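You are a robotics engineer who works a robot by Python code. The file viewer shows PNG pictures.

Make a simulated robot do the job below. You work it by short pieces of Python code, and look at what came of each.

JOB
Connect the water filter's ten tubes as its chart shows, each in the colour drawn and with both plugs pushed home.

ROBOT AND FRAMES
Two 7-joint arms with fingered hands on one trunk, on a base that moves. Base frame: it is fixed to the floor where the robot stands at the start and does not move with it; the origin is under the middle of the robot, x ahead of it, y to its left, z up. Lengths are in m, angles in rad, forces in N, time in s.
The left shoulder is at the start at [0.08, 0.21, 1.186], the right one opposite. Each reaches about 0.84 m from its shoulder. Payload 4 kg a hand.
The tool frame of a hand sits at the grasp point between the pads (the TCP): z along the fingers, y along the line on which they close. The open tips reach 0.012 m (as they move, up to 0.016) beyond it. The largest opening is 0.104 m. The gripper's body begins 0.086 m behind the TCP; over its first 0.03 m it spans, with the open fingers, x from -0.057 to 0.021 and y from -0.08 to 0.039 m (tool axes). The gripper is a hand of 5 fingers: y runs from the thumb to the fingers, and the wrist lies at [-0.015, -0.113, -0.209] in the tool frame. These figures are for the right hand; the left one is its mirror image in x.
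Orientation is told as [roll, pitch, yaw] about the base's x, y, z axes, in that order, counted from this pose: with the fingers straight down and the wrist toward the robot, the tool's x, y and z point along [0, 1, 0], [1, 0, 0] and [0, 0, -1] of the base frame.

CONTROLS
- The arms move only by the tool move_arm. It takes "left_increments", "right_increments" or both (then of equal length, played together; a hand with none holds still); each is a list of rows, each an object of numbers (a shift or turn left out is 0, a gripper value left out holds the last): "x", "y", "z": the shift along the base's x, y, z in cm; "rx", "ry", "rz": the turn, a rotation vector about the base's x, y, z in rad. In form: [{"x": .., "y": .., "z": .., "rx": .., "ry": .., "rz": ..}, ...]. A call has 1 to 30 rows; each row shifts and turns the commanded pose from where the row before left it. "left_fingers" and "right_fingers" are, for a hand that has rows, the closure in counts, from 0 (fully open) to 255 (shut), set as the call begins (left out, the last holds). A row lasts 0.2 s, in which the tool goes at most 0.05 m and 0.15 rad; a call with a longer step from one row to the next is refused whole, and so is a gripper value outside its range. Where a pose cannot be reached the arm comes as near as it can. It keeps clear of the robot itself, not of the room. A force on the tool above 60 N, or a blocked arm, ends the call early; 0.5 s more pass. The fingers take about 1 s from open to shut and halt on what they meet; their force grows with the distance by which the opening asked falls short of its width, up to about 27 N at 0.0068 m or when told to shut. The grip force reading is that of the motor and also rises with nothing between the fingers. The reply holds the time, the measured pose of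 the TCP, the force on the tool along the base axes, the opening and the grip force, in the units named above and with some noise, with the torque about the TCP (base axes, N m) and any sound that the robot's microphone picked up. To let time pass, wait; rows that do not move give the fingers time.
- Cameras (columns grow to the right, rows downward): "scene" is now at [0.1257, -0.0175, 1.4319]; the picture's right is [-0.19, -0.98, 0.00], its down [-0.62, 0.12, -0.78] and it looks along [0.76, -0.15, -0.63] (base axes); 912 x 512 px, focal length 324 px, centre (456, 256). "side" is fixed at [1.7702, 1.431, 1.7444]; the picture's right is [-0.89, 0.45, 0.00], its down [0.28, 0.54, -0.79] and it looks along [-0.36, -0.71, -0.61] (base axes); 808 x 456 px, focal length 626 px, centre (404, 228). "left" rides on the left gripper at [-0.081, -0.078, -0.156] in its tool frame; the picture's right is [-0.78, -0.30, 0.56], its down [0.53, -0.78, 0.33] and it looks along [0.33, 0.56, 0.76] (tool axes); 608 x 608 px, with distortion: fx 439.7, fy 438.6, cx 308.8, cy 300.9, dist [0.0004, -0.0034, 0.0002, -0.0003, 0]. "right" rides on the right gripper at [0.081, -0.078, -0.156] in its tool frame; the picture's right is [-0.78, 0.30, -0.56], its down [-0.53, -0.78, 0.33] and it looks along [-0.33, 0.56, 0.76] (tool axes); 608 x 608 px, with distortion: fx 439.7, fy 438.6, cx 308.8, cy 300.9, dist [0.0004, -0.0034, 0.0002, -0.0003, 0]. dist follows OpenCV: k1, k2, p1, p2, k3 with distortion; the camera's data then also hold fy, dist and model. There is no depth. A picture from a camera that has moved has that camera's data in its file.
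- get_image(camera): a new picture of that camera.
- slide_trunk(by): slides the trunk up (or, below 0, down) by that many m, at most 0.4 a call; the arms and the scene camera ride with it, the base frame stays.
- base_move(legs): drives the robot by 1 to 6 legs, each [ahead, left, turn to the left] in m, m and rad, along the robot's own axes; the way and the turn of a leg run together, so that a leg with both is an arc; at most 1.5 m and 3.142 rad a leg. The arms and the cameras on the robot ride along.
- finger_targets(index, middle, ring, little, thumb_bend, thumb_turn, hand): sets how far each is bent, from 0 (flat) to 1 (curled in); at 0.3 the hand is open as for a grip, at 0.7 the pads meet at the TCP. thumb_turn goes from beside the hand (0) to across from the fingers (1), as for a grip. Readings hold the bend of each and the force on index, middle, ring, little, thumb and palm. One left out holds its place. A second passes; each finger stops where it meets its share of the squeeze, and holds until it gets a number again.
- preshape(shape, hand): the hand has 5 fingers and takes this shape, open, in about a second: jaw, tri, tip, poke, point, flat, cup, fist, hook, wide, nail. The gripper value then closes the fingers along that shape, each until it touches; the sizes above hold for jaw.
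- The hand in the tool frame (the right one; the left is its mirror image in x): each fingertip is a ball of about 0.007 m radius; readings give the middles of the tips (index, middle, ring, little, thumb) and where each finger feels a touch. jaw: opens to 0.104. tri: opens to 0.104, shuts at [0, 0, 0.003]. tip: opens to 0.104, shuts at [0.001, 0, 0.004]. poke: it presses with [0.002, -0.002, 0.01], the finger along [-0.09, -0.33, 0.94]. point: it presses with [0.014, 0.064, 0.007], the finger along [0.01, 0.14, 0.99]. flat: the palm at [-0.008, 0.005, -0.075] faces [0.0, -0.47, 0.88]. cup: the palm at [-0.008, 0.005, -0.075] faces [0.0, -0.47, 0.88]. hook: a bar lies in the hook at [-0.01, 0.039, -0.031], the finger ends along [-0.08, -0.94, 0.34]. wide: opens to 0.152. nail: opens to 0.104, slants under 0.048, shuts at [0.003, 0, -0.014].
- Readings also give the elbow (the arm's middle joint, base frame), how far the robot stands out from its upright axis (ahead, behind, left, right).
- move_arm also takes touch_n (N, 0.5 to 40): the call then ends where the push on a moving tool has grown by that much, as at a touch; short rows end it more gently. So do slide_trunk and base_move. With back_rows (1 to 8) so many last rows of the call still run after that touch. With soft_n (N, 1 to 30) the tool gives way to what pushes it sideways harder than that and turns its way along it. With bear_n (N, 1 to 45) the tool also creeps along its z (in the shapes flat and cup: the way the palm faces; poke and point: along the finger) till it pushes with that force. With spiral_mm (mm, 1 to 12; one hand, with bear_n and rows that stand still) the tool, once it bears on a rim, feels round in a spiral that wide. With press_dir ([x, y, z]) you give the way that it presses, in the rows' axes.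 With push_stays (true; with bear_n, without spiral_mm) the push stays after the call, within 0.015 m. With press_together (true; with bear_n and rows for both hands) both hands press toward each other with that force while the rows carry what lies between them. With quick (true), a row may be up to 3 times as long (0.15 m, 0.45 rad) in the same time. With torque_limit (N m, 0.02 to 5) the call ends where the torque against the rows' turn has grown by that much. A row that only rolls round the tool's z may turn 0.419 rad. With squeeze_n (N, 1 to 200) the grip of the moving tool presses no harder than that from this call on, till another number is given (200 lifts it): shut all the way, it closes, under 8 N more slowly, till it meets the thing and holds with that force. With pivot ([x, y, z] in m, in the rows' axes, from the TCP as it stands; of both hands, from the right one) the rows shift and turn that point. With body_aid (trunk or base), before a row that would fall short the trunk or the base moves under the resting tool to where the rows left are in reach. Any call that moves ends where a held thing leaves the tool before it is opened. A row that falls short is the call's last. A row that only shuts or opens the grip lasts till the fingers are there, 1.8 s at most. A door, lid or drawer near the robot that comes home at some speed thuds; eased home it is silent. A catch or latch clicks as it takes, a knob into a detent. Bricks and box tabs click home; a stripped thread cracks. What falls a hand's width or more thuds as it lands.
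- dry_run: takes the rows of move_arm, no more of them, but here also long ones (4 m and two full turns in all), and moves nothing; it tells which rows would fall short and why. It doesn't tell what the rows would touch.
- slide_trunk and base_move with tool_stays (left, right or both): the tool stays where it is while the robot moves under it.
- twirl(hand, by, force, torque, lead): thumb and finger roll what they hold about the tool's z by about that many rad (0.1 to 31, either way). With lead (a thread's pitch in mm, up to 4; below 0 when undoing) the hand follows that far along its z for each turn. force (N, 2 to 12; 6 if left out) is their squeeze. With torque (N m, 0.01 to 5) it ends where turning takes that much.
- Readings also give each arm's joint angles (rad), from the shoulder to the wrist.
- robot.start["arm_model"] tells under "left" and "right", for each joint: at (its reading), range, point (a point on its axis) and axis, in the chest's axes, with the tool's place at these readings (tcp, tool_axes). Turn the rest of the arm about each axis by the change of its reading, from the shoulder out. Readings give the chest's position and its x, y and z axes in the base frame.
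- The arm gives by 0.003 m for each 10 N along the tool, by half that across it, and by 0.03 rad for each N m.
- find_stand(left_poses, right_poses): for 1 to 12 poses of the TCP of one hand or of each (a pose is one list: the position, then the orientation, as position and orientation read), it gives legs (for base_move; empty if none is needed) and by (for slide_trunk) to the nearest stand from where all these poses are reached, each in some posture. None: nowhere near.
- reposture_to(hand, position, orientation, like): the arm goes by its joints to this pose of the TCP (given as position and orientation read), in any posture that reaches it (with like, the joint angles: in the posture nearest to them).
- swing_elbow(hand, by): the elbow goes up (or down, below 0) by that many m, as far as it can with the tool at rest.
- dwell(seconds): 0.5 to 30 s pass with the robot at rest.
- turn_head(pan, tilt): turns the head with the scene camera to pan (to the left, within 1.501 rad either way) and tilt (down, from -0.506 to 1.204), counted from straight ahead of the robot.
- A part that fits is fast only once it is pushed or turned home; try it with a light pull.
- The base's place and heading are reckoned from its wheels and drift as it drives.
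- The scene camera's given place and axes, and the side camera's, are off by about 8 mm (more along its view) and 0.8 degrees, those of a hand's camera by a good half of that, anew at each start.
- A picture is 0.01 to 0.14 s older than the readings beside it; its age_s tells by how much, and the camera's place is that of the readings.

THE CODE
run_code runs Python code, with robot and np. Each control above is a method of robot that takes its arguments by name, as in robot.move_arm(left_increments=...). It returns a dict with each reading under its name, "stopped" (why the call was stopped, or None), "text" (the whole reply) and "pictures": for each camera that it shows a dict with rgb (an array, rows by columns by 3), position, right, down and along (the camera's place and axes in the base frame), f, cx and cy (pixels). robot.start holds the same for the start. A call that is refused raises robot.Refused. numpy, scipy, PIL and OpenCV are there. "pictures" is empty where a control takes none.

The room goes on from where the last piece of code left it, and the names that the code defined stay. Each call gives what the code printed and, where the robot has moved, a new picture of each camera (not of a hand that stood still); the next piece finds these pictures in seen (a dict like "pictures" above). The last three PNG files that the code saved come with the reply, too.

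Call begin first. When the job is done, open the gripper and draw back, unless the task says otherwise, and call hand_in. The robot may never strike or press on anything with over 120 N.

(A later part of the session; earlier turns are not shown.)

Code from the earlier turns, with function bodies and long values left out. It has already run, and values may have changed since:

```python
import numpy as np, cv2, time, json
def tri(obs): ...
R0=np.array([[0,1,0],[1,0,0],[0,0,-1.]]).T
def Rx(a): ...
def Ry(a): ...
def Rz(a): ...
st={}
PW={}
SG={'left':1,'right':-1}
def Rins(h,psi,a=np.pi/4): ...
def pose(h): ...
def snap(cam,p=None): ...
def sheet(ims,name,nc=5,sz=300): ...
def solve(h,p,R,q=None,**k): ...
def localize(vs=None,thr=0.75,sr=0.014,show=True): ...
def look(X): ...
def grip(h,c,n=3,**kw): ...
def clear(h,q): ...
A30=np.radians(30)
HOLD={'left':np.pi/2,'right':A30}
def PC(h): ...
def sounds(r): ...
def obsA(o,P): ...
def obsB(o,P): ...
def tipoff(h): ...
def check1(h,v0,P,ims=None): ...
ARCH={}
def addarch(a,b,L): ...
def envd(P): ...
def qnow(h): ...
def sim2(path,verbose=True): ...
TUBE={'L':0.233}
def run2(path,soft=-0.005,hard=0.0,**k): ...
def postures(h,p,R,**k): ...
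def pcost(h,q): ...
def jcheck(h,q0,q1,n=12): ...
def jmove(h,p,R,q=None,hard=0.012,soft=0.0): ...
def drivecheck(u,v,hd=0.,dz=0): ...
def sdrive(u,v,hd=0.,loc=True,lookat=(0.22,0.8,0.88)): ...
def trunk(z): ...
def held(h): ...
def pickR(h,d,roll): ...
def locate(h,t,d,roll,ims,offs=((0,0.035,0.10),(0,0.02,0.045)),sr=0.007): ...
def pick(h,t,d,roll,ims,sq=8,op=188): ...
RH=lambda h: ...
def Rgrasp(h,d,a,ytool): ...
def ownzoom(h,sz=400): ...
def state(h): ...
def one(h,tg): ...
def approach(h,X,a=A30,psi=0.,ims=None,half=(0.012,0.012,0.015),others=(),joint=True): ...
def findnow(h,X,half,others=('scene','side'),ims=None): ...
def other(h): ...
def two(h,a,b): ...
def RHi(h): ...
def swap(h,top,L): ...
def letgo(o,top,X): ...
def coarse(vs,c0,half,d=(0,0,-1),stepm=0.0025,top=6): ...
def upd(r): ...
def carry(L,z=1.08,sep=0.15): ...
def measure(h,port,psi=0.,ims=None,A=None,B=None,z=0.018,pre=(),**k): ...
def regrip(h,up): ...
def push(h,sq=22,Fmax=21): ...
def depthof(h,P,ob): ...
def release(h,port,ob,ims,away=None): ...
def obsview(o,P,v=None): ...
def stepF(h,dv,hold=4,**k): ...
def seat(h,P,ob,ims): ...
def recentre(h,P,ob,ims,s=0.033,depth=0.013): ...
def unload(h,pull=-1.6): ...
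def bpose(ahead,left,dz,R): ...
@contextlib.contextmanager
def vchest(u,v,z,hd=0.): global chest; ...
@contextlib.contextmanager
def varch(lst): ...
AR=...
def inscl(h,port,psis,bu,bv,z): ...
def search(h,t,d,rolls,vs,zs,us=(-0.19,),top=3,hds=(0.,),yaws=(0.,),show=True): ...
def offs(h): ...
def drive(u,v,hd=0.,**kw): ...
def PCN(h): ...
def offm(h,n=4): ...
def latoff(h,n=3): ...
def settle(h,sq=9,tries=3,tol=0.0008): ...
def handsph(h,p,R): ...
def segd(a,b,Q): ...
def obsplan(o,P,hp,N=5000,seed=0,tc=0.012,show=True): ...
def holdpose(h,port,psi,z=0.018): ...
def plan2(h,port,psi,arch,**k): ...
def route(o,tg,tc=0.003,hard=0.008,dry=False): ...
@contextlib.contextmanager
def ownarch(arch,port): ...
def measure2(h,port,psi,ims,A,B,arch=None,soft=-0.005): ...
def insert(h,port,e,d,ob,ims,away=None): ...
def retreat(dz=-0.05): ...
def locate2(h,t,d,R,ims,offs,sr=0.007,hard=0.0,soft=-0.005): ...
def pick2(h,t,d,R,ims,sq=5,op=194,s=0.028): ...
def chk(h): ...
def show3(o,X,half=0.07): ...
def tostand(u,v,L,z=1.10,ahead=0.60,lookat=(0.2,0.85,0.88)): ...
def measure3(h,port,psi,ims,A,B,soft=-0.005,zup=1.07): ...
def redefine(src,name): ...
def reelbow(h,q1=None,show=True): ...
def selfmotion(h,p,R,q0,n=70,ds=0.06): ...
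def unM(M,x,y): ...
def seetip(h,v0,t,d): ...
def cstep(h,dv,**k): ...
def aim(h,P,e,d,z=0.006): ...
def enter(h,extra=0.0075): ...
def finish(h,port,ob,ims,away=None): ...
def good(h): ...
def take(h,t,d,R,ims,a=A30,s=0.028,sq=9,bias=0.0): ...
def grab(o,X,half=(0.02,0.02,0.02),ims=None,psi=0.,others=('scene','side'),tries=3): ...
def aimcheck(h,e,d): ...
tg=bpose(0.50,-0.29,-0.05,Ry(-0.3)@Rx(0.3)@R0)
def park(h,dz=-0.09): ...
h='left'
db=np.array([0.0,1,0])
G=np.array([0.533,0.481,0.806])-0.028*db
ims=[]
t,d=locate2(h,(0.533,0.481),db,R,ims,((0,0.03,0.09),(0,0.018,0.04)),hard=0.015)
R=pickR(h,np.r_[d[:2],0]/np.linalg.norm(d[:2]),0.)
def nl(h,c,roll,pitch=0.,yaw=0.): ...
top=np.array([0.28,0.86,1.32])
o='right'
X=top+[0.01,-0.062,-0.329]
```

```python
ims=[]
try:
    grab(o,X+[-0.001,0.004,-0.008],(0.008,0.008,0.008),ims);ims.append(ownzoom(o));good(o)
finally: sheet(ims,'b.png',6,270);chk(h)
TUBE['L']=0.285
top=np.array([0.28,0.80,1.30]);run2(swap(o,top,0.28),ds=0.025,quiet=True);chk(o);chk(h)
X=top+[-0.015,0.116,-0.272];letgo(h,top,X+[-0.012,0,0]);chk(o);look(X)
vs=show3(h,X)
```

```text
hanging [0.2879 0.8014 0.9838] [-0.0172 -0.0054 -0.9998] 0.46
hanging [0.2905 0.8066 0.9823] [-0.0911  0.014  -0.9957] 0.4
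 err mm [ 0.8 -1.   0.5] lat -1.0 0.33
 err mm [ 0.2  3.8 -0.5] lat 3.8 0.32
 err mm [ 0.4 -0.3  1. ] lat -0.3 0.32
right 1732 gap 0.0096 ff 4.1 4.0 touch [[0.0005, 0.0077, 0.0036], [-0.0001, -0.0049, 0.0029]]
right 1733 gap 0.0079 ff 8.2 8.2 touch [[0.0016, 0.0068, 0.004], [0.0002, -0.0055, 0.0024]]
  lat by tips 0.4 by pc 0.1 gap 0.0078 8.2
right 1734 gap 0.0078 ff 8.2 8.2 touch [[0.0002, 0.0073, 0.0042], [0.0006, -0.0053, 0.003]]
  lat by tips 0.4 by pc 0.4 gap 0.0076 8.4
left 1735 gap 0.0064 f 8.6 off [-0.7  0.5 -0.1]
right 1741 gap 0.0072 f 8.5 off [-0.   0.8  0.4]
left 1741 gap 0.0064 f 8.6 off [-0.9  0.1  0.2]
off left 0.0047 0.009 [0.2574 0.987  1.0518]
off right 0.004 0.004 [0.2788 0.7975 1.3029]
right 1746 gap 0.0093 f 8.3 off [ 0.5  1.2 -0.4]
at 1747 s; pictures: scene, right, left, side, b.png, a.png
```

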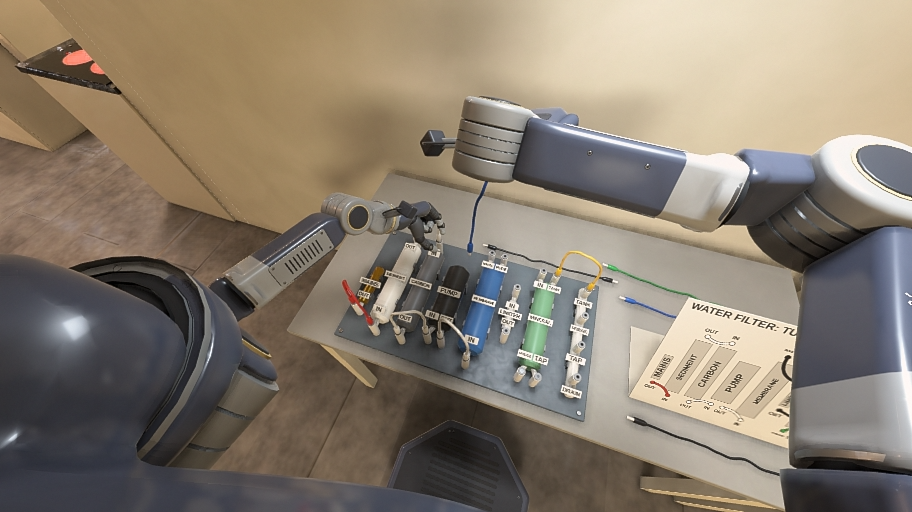

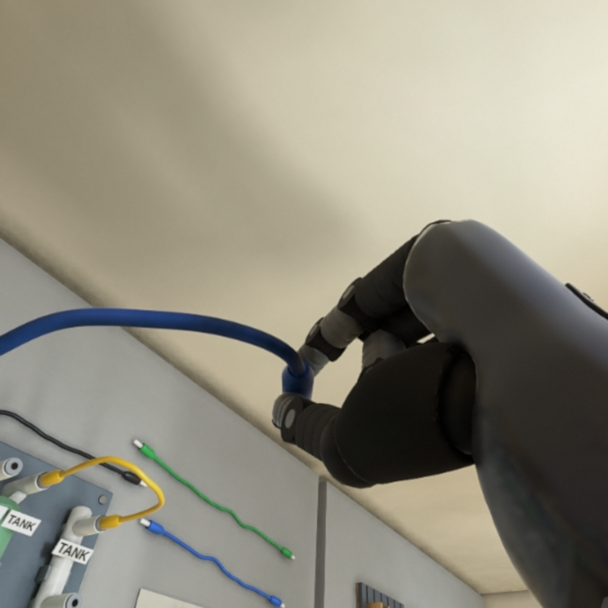

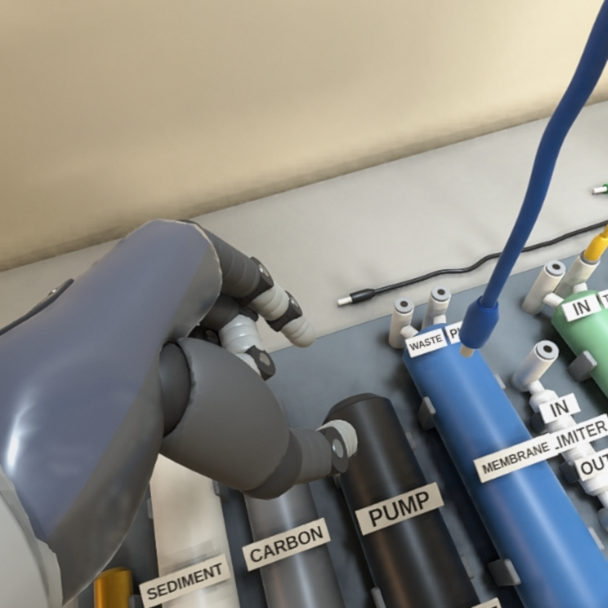

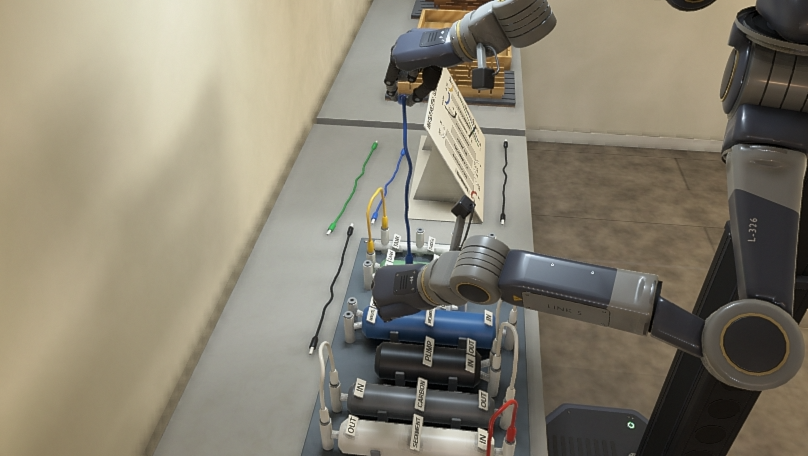

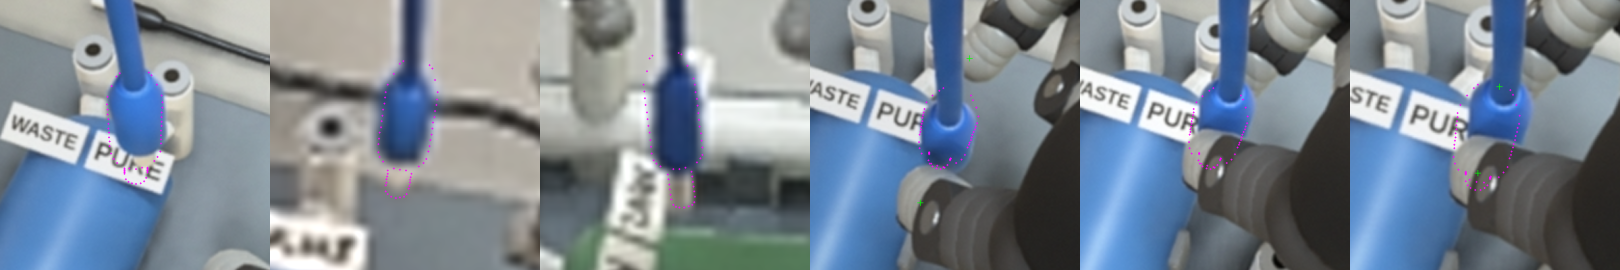

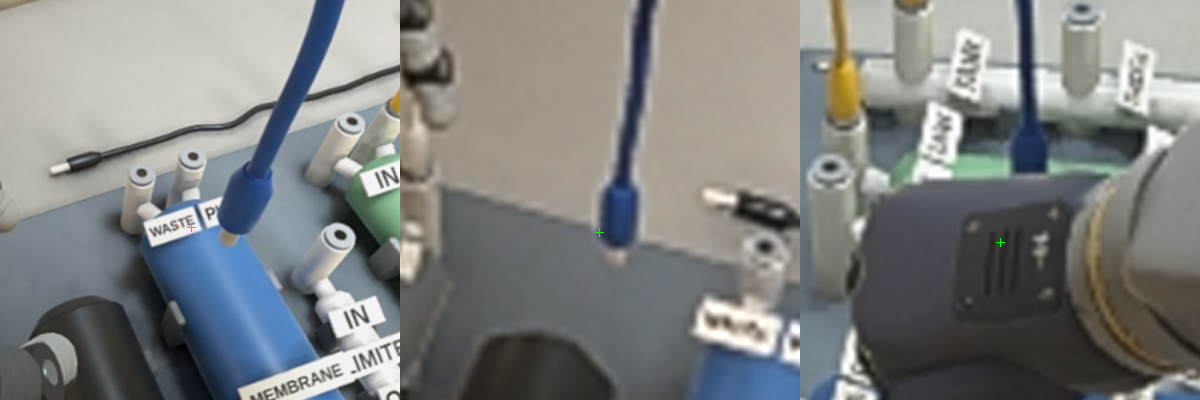

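```python
ims=[];upd(robot.dwell(seconds=5))
try:
    grab(h,X+[-0.011,-0.006,-0.002],(0.009,0.009,0.009),ims,others=('scene',));ims.append(ownzoom(h));good(h)
finally: sheet(ims,'b.png',6,270);chk(o)
tostand(-0.23,0.80,0.285,z=1.13,ahead=0.56,lookat=(0.25,0.75,0.88));trunk(1.39)
h='right';o='left';port='pure';psi=-0.1
for z in(0.05,-0.014):
    q,e=solve(h,*holdpose(h,port,psi,z),qnow(h),it=40);print(psi,z,round(e,4),clear(h,q).round(3),q.round(2))
A,B=obsplan(o,PW[port],holdpose(h,port,psi))
ims=[]
try: P,e,d,oa,ob=measure3(h,port,psi,ims,A,B);aimcheck(h,e,d)
finally:
    if ims: sheet(ims,'a.png',2,400)
    chk(h);chk(o)
```

```text
hanging [0.2563 0.9056 1.028 ] [ 0.0168 -0.0293 -0.9994] 0.47
hanging [0.255  0.906  1.0258] [ 0.0296  0.0069 -0.9995] 0.42
 err mm [-1.4 -2.1  0.6] lat 2.1 0.4
 err mm [0.8 0.8 1.1] lat -0.8 0.4
 err mm [1.1 0.1 0.1] lat -0.1 0.41
left 1759 gap 0.0089 ff 3.6 3.8 touch [[0.0002, 0.0075, 0.004], [-0.0013, -0.0046, 0.0038]]
left 1759 gap 0.0074 ff 7.9 8.0 touch [[0.0002, 0.0081, 0.0035], [-0.0014, -0.0047, 0.004]]
  lat by tips -0.5 by pc 0.3 gap 0.0074 8.0
left 1760 gap 0.0074 ff 8.0 7.9 touch [[-0.0001, 0.0077, 0.0038], [-0.0014, -0.0047, 0.0041]]
  lat by tips -0.4 by pc 0.4 gap 0.0074 8.1
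right 1761 gap 0.0081 f 8.3 off [ 0.1  0.2 -0.2]
loc 8 [-0.0004  0.0001 -0.0003] med px 0.05 out 0
base [-0.2325  0.8005  0.0055] chest z 1.444
left 1770 gap 0.0086 f 8.3 off [ 1.2  1.2 -0.7]
right 1770 gap 0.0076 f 8.6 off [0.  0.7 0. ]
-0.1 0.05 0.0 [0.165 0.079 0.174 0.242 0.068] [ 0.26  0.86 -1.35  1.03  0.58 -0.69  1.2 ]
-0.1 -0.014 0.0 [0.101 0.015 0.172 0.242 0.048] [ 0.16  0.8  -1.34  0.8   0.58 -0.5   1.17]
obs 250 angle 0.85 [(array([0.013, 0.159, 0.12 ]), np.float64(1.58), np.float64(1.35)), (array([-0.083,  0.097,  0.055]), np.float64(1.39), np.float64(0.5))]
stereo tip-port [ 1.1 -0.8 18.9] kin [-0.3  1.5 19.2] d [-0.069 -0.071 -0.995] 0.38
after straightening 0.0 [0.098 0.012 0.167 0.248 0.042] [ 0.23  0.74 -1.35  0.86  0.48 -0.39  1.23]
right 1782 gap 0.008 f 8.7 off [-0.5  1.  -0.1]
left 1782 gap 0.0093 f 8.2 off [ 1.2  1.1 -0.6]
at 1783 s; pictures: scene, right, left, side, b.png, a.png
```

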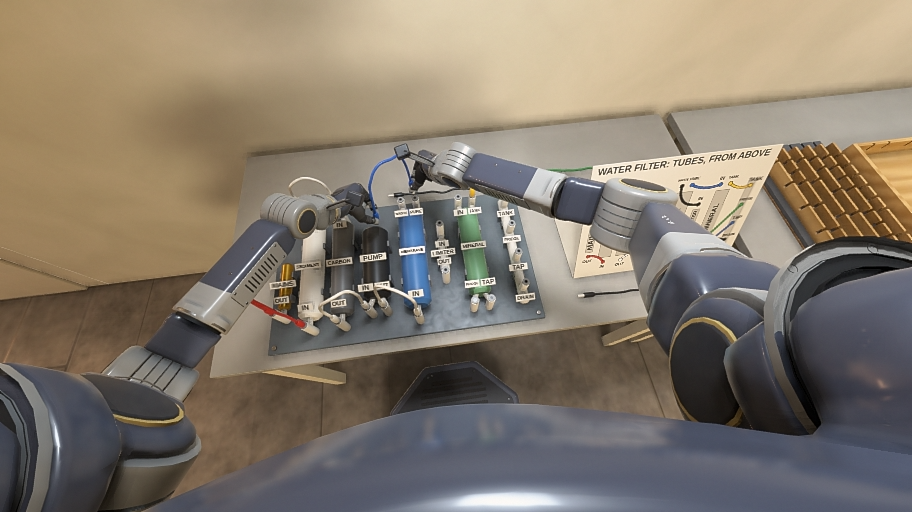

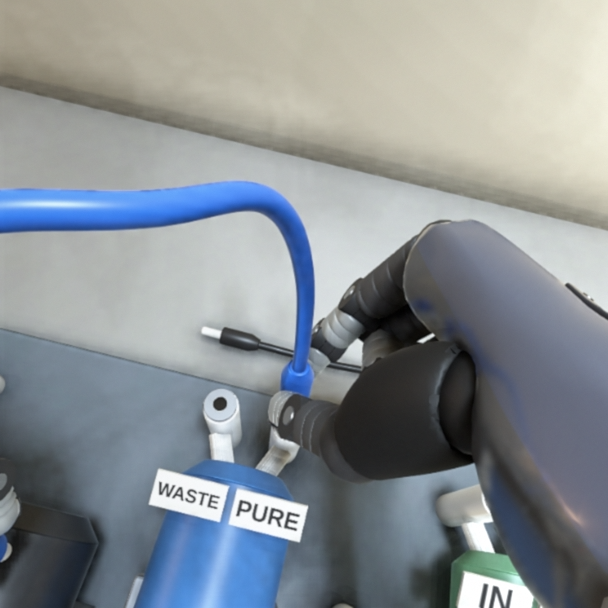

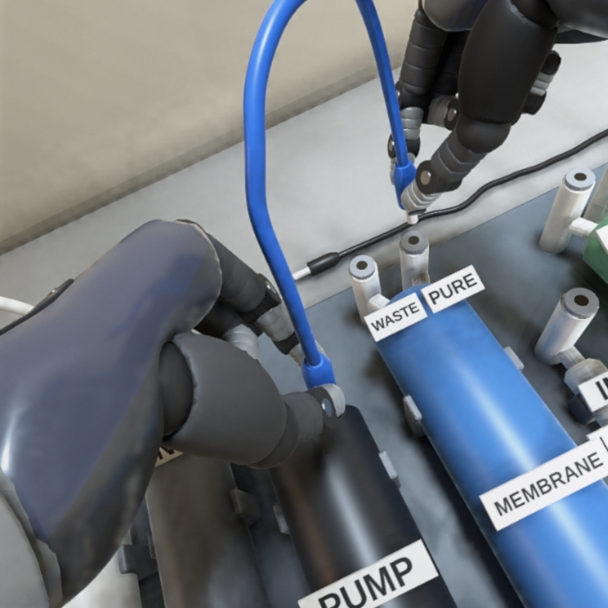

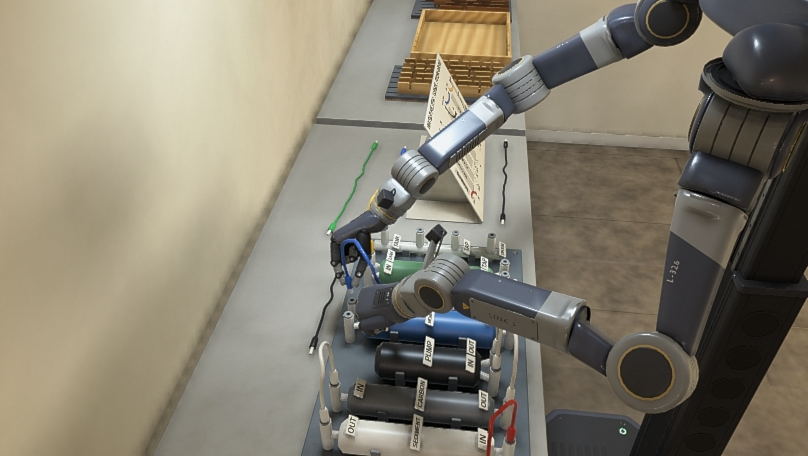

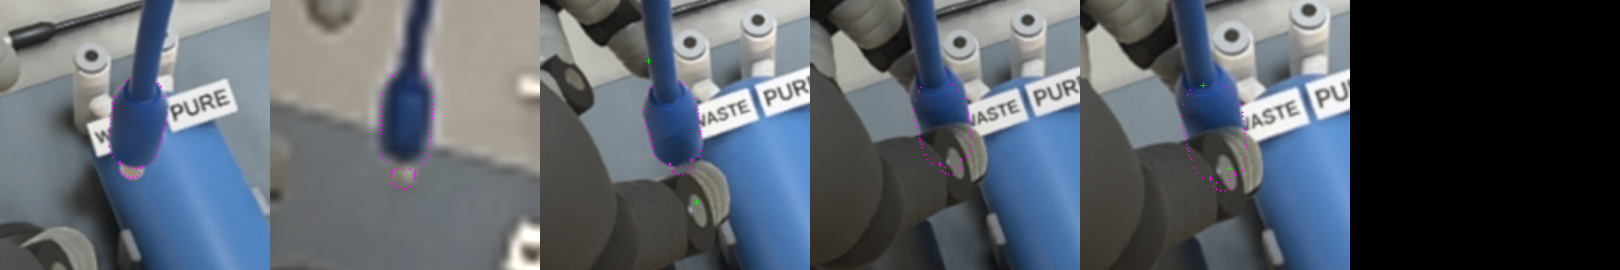

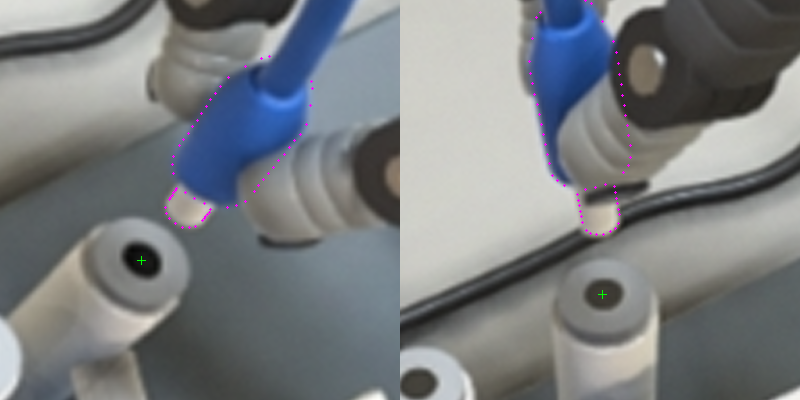

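```python
ims=[]
try: insert(h,port,e,d,ob,ims)
finally: sheet(ims,'b.png',4,400);chk(o)
p,R=pose(h);run2([one(h,(p+[-0.02,-0.01,0.10],R)),one(h,((0.22,0.60,1.10),Rins(h,-0.4,A30)))],hard=0.02)
h='left';o='right';port='min_in'
drive(-0.24,0.70,0,tool_stays='both');look((0.25,0.72,0.88));localize()
for hh in SG: reelbow(hh)
for psi in(0.4,0.6,0.8):
    with ownarch(AR['blueA'],port):
        for z in(0.018,-0.014):
            q,e=solve(h,*holdpose(h,port,psi,z),qnow(h),it=60);print(psi,z,round(e,4),clear(h,q).round(3),q.round(2))
```

```text
check side/up [1.25 0.5 ]
 check side/up [-0.5  1. ]
 enter [(np.float64(4.5), -0.1), (np.float64(3.0), -0.1), (np.float64(1.5), 0.1), (np.float64(0.0), -0.2), (np.float64(-1.5), -0.0), (np.float64(-3.0), -0.0), (np.float64(-4.5), 1.1), (np.float64(-6.0), 2.0), (np.float64(-7.5), 3.2), (np.float64(-9.0), 4.7), (np.float64(-10.5), 2.6), (np.float64(-12.0), 3.9), (np.float64(-13.5), 5.3), (np.float64(-15.0), 6.0), (np.float64(-16.5), 8.4)] onset -4.8
 recentre [1.4, 2.1, -0.8]
 grip 20.3 [[0.0012, 0.0082, 0.0037], [0.0005, -0.0049, 0.0032]]
 push [([0, -2, -7], [1, 1, 1], 22), ([1, -2, -8], [1, 0, 5], 22), ([1, -1, -8], [0, 0, 7], 22), ([2, -2, -8], [1, -1, 10], 22), ([2, -2, -8], [0, 0, 12], 22), ([1, -1, -10], [-1, 0, 15], 23), ([1, 0, -15], [-1, 0, 12], 22)] ['heard: snap']
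 unload [10.1, 6.8, 5.1, 2.3, 0.3]
left 1829 gap 0.0093 f 8.0 off [ 0.2  0.6 -0.8]
off right 0.0052 0.0 [0.3487 0.785  1.0354]
off right 0.0068 0.007 [0.2207 0.6028 1.0938]
loc 7 [ 0.0007  0.0004 -0.0008] med px 0.04 out 0
reelbow left [ 1.18  0.8  -1.64  1.31  1.16 -0.67  0.11] -> [ 0.83  0.36 -0.7   1.31  0.74 -1.07 -0.25]
reelbow right [ 1.06  0.81 -1.76  2.1   0.21 -1.26  1.62] -> [ 0.78  1.53 -2.11  2.1   0.33 -1.04  2.44]
0.4 0.018 0.0 [ 0.133  0.047  0.222  0.262 -0.005] [ 0.11  0.44 -0.66  1.13 -0.05 -0.74  1.22]
0.4 -0.014 0.0 [0.101 0.015 0.218 0.262 0.01 ] [ 0.06  0.44 -0.63  1.01 -0.09 -0.63  1.25]
0.6 0.018 0.0 [0.133 0.047 0.208 0.268 0.003] [ 0.    0.44 -0.63  1.12 -0.29 -0.85  1.57]
0.6 -0.014 0.0 [0.101 0.015 0.204 0.268 0.013] [-0.04  0.44 -0.59  1.01 -0.34 -0.76  1.62]
0.8 0.018 0.0 [0.133 0.047 0.196 0.274 0.008] [-0.1   0.47 -0.61  1.08 -0.43 -1.    1.86]
0.8 -0.014 0.0 [0.101 0.015 0.192 0.274 0.016] [-0.14  0.47 -0.58  0.96 -0.48 -0.91  1.93]
at 1845 s; pictures: scene, right, side, b.png
```

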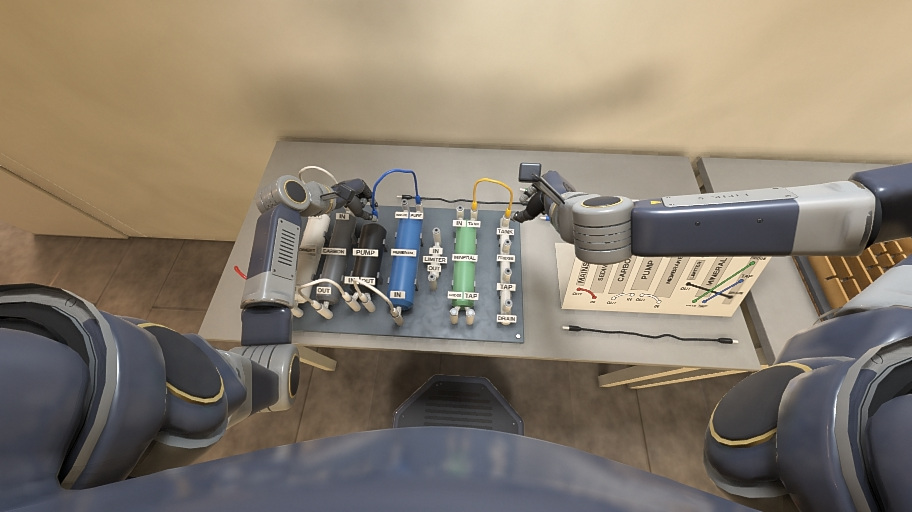

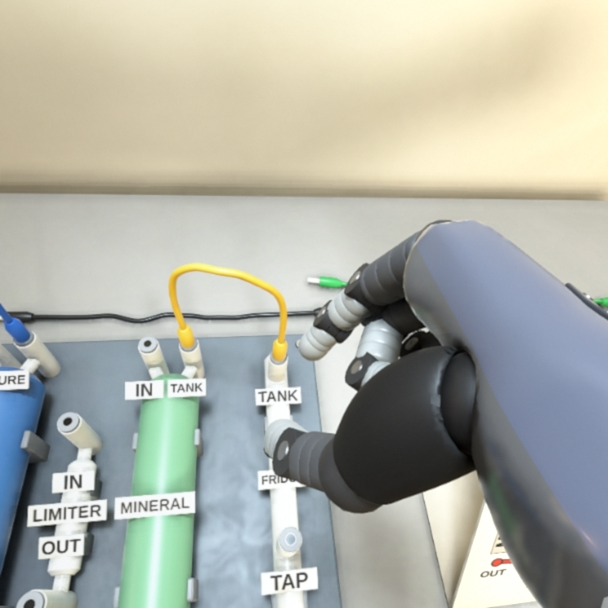

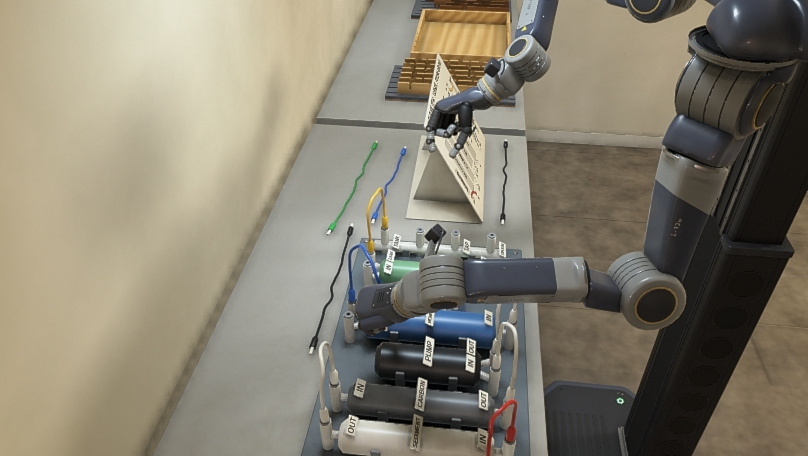

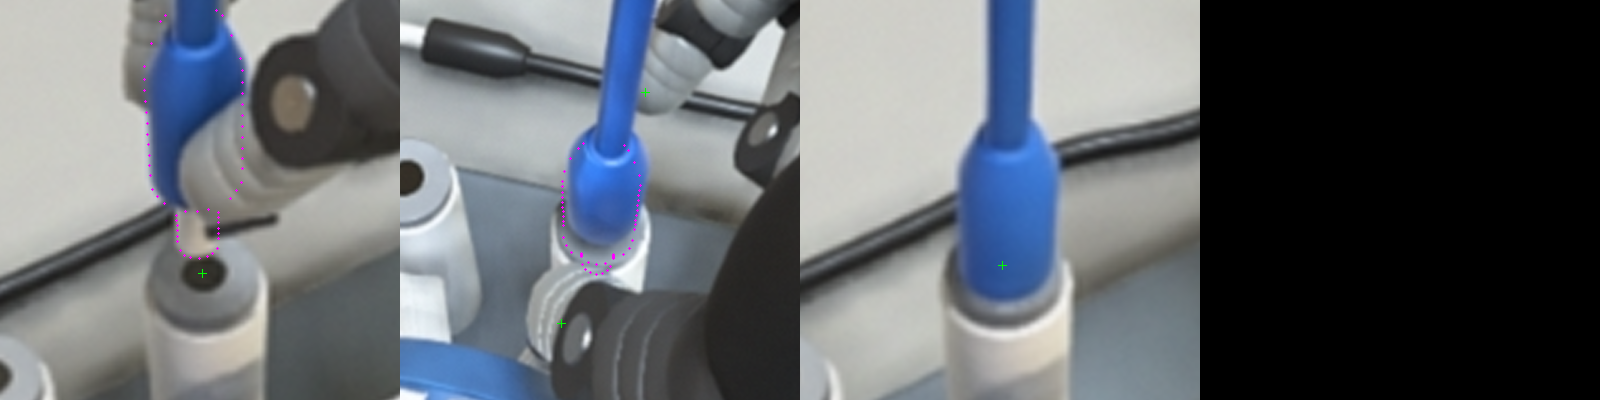

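```python
psi=0.7;hp=holdpose(h,port,psi,0.05)
upd(robot.swing_elbow(hand=h,by=0.03))
path=[one(h,((0.26,0.83,0.975),Rins(h,0.4,A30))),one(h,(hp[0]+[-0.05,0.005,0.01],hp[1]))];sim2(path+[one(h,hp)])
run2(path,ds=0.02,dr=0.08);chk(h);reelbow(h)
A,B=plan2(h,port,psi,AR['blueA'])
ims=[]
try: P,e,d,oa,ob=measure2(h,port,psi,ims,A,B,AR['blueA']);aimcheck(h,e,d)
finally:
    if ims: sheet(ims,'a.png',2,400)
    chk(h);print(qnow(o).round(2))
```

```text
ik 0.0000 arms 0.168 tab/filt/chart/wall/tubes [0.154 0.068 0.351 0.338 0.056] span 0.000
ik 0.0000 arms 0.064 tab/filt/chart/wall/tubes [0.175 0.089 0.221 0.321 0.067] span 0.000
ik 0.0000 arms 0.066 tab/filt/chart/wall/tubes [0.165 0.079 0.21  0.271 0.037] span 0.000
left 1851 gap 0.0092 f 8.0 off [ 0.2  1.1 -0.3]
reelbow left [ 0.35  0.44 -1.16  1.45 -0.26 -1.17  1.8 ] -> [ 0.43  0.55 -1.37  1.45 -0.17 -1.19  1.93]
obs 250 angle 0.78 [(array([-0.095, -0.082,  0.056]), np.float64(1.32), np.float64(-0.65)), (array([-0.096, -0.039,  0.051]), np.float64(1.34), np.float64(0.14))]
stereo tip-port [ 3.9 -1.1 18.8] kin [-0.5 -0.6 17.2] d [ 0.034 -0.047 -0.998] 0.31
after straightening 0.0 [0.103 0.017 0.189 0.273 0.03 ] [ 0.08  0.58 -1.03  0.98 -0.24 -0.95  1.93]
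left 1860 gap 0.0092 f 8.0 off [-0.8  0.8 -0.9]
[ 0.56  0.44 -1.88  1.3  -0.97 -1.14  2.14]
at 1860 s; pictures: scene, right, left, side, a.png
```

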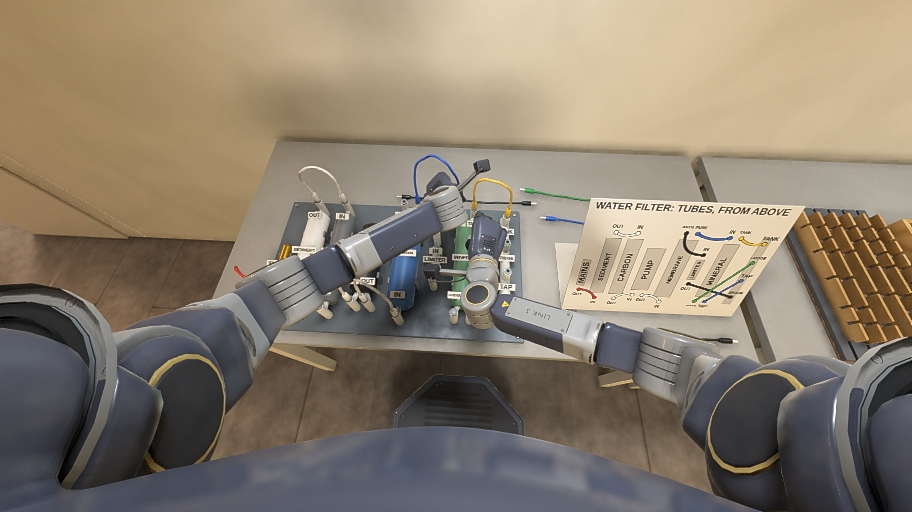

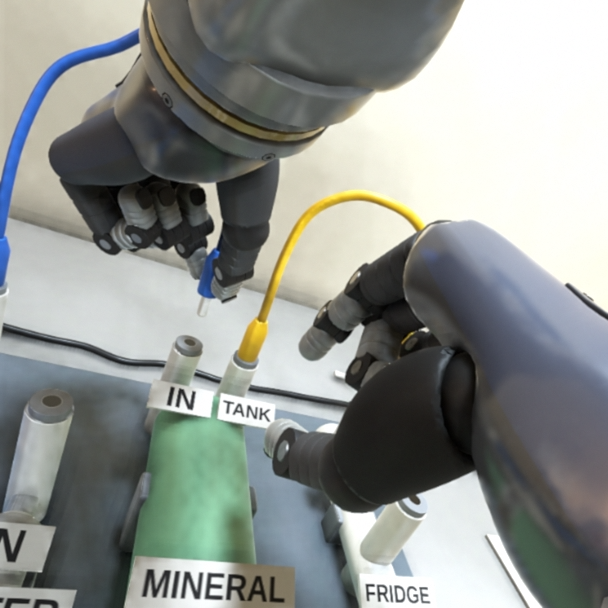

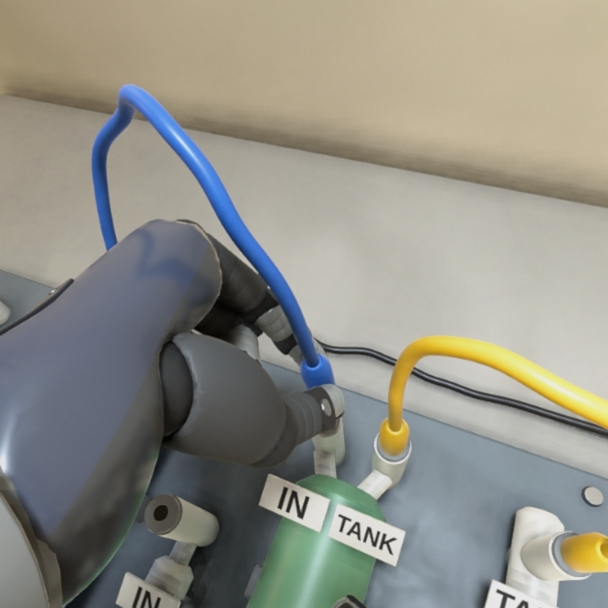

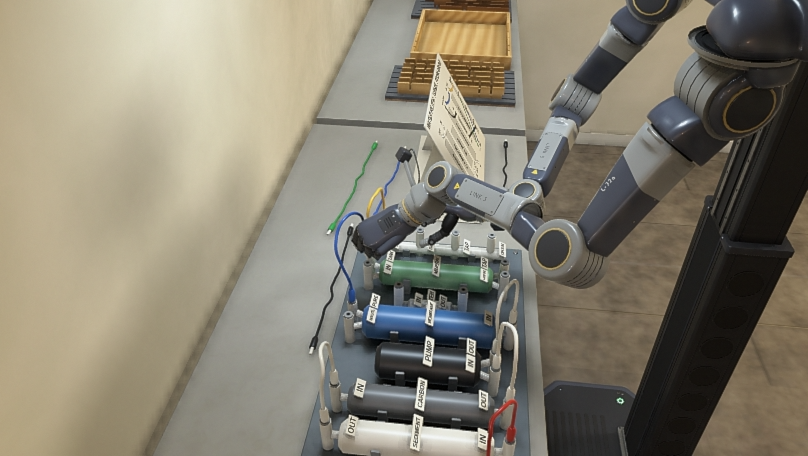

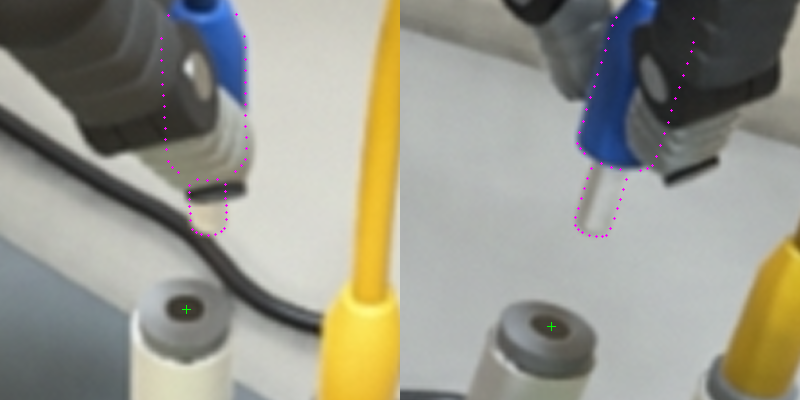

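```python
ims=[]
try: insert(h,port,e,d,ob,ims)
finally: sheet(ims,'a.png',4,400)
addarch(*AR['blueA']);retreat(0.0)
```

```text
check side/up [0.25 0.  ]
 enter [(np.float64(4.5), -0.1), (np.float64(3.0), -0.2), (np.float64(1.5), -0.0), (np.float64(0.0), -0.4), (np.float64(-1.5), 0.3), (np.float64(-3.0), 0.3), (np.float64(-4.5), 1.1), (np.float64(-6.0), 2.1), (np.float64(-7.5), 3.4), (np.float64(-9.0), 4.0), (np.float64(-10.5), 3.4), (np.float64(-12.0), 3.9), (np.float64(-13.5), 4.7), (np.float64(-15.0), 6.3)] onset -4.8
 recentre [2.2, -1.2, 0.2]
 grip 21.0 [[-0.0018, 0.0077, 0.004], [-0.0006, -0.0055, 0.0029]]
 push [([1, 0, -8], [0, -1, 3], 22), ([2, -1, -9], [0, 0, 6], 22), ([2, -1, -10], [-1, 0, 8], 23), ([4, 0, -11], [-2, 0, 11], 22), ([3, -2, -11], [-2, 1, 12], 23), ([1, -1, -15], [-1, 1, 13], 23)] ['heard: snap']
 unload [7.2, 4.2, 0.7]
posture differs left [ 1.555  1.614 -1.056  2.018  1.583 -1.005  0.614] [ 1.06  1.12 -0.49  2.01  1.16 -1.68  0.47]
posture differs right [ 1.559  1.571 -1.103  2.028  1.546 -0.984  0.586] [ 1.05  1.11 -0.49  2.    1.15 -1.68  0.45]
at 1912 s; pictures: scene, right, left, side, a.png
```

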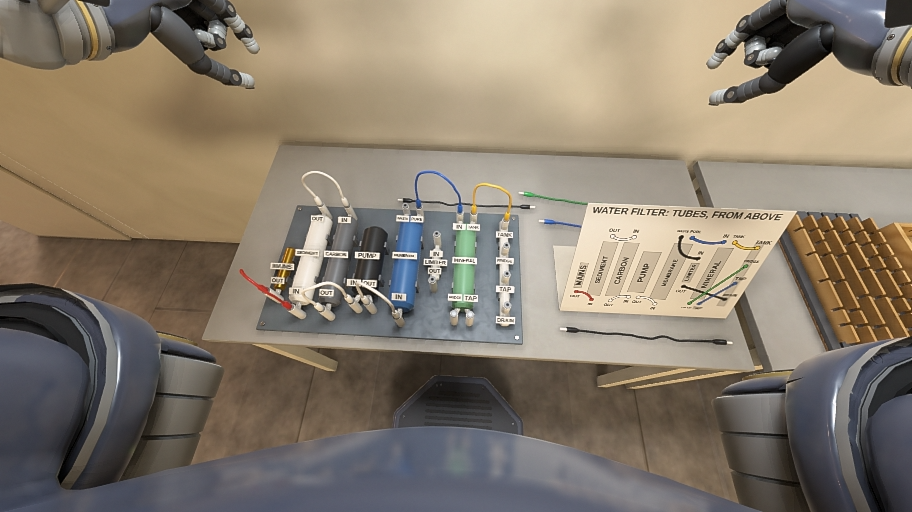

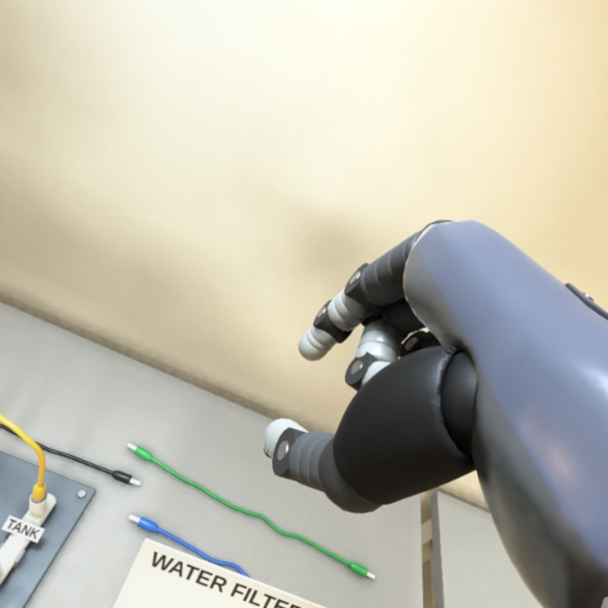

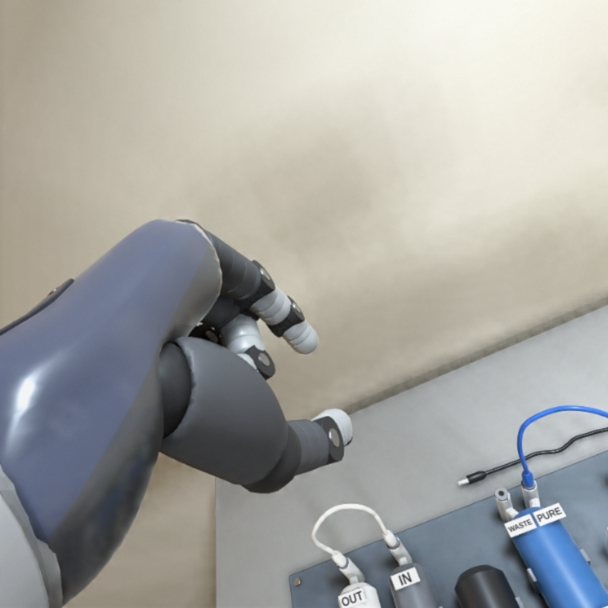

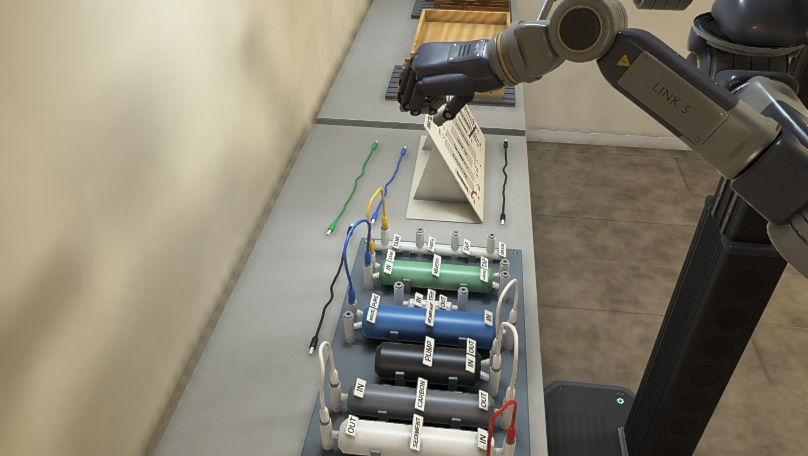

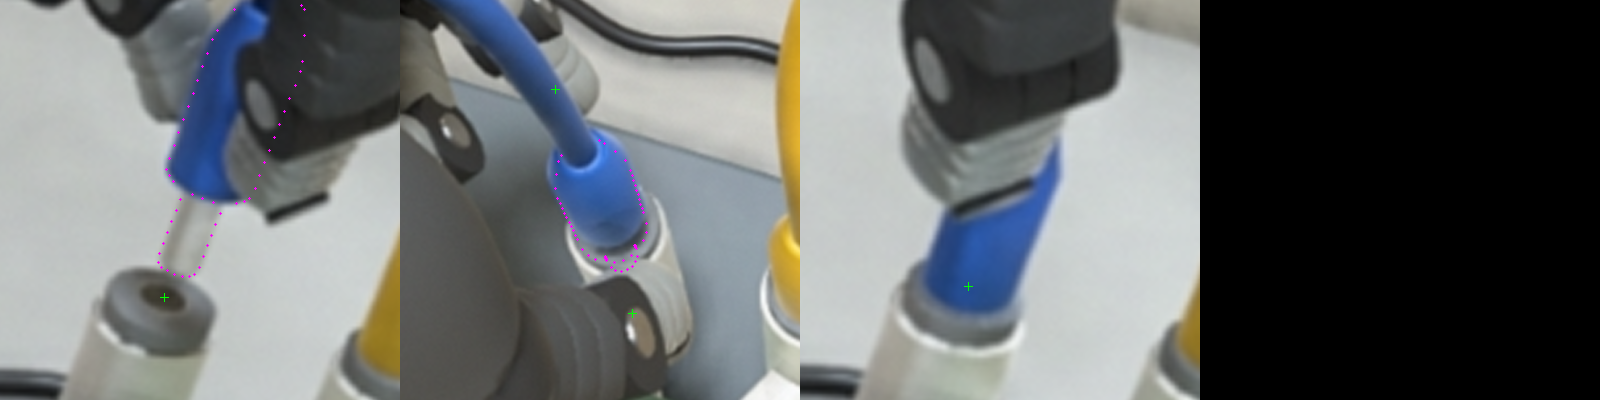

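```python
vs_=snap('scene');vd=snap('side')
ap,res_=tri([(vs_,429,171),(vd,357,222)]);print(ap,res_)
def leanarch(key,ap):
    Q=ARCH[key];k=np.argmax(Q[:,2]);w=np.clip((Q[:,2]-0.913)/(Q[k,2]-0.913),0,1)[:,None];print('shift',(ap-Q[k]).round(3));dv=ap-Q[k];dv[1]*=0.3;ARCH[key]=Q+w**1.3*dv
if max(res_)<0.01: leanarch('pure',ap)
search('left',(0.443,0.55),(0,1,0),(0,-0.1),(0.3,0.36,0.42),(1.3,1.36),top=3,us=(-0.17,))
```

```text
[0.3645 0.7898 1.0407] [0.0021, 0.0021]
shift [-0.006  0.014  0.015]
left roll 0 yaw 0.0 base (-0.17, 0.3, 1.3, 0.0) [0.02  0.017 0.049 0.175 0.015] [ 0.67  0.92 -1.62  0.99  0.58 -0.65  0.72]
left roll 0 yaw 0.0 base (-0.17, 0.3, 1.36, 0.0) [0.02  0.017 0.049 0.175 0.015] [ 0.55  0.88 -1.7   0.75  0.61 -0.46  0.78]
left roll 0 yaw 0.0 base (-0.17, 0.42, 1.3, 0.0) [0.02  0.017 0.049 0.176 0.015] [ 0.36  0.89 -1.53  0.95  0.41 -0.78  1.  ]
at 1912 s; pictures: none, as the robot has not moved
```

```python
sdrive(-0.17,0.39,0,lookat=(0.25,0.7,0.88));trunk(1.32);localize()
h='left';R=pickR(h,np.array([0,1.,0]),-0.03)
jmove(h,np.array([0.45,0.51,1.0]),R);print(qnow(h).round(2),clear(h,qnow(h)).round(3))
ims=[];t,d=locate2(h,(0.4425,0.494),(0,-1,0),R,ims,((0.005,0.0,0.09),(0,0.004,0.04)),hard=0.01);print(clear(h,qnow(h)).round(3),qnow(h).round(2));sheet(ims,'a.png',2,400)
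```

```text
loc 8 [0.0027 0.0035 0.0001] med px 0.08 out 0
base [-0.1737  0.3983 -0.0107] chest z 1.407
loc 8 [-0.0003 -0.0001 -0.    ] med px 0.09 out 0
[ 0.51  1.26 -1.59  1.34  0.72 -1.11  1.  ] [0.21  0.155 0.097 0.172 0.107]
lying plug [0.4444 0.4977 0.8037] [ 0.0003 -0.9988  0.0487] 0.44
[0.058 0.035 0.037 0.178 0.022] [ 0.48  1.   -1.72  1.06  0.49 -0.79  1.08]
at 1924 s; pictures: scene, right, left, side, a.png
```

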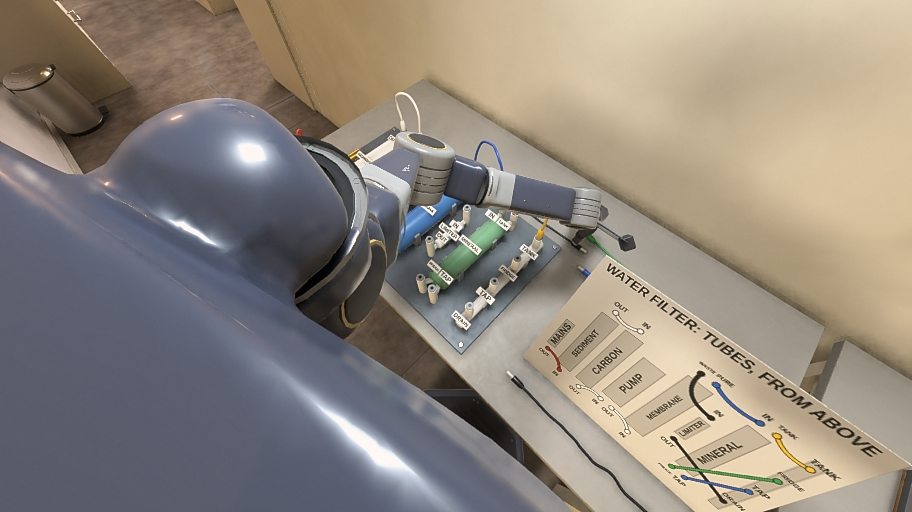

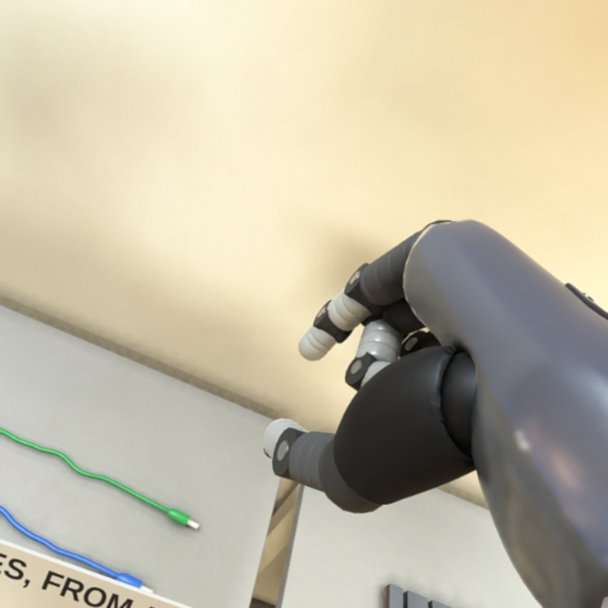

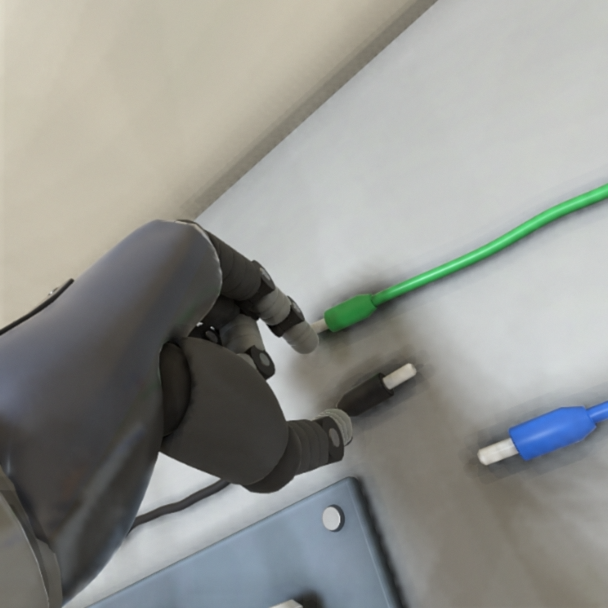

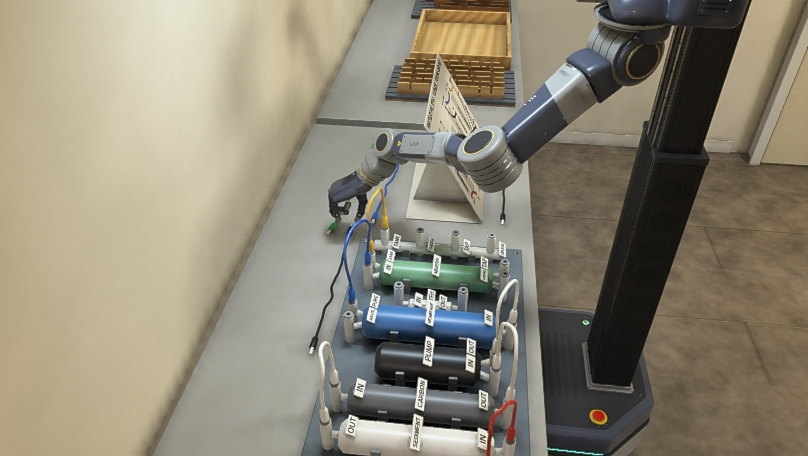

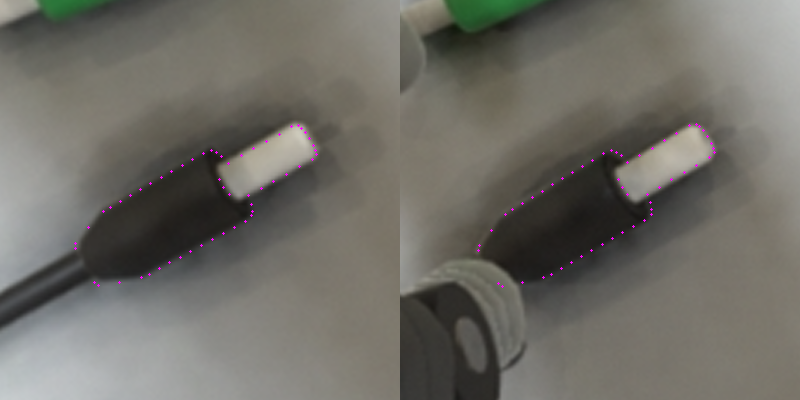

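```python
R=pickR(h,np.array([0,1.,0]),0.);ims=[]
try: pick2(h,t,d,R,ims,op=196,s=0.029)
finally: sheet(ims,'a.png',2,400)
HOLD[h]=-np.pi/2
print(offm(h,3));grip(h,255,n=3,squeeze_n=9);state(h);print(offm(h,4),clear(h,qnow(h)).round(3))
```

```text
touch at [ 0.1 -1.1  3. ] [2.8, 0.0, 0.0, 0.1, 0.0, 0.0] [[-0.0029, 0.0198, 0.0122], None, None, None, None]
left 1938 gap 0.008 ff 6.9 5.3 touch [[-0.0021, 0.0072, 0.0068], [0.0001, -0.0072, 0.003]]
left 1939 gap 0.0073 ff 5.0 5.0 touch [[-0.0009, 0.0043, 0.0034], [-0.0006, -0.0071, 0.0032]]
[0.  0.2 0. ]
[0.3 0.6 0.1]
left 1941 gap 0.0051 ff 8.4 8.5 touch [[-0.0014, 0.0065, 0.0037], [0.0001, -0.007, 0.0031]]
[ 0.2  0.5 -0.2] [0.039 0.023 0.046 0.176 0.015]
at 1943 s; pictures: scene, left, side, a.png
```

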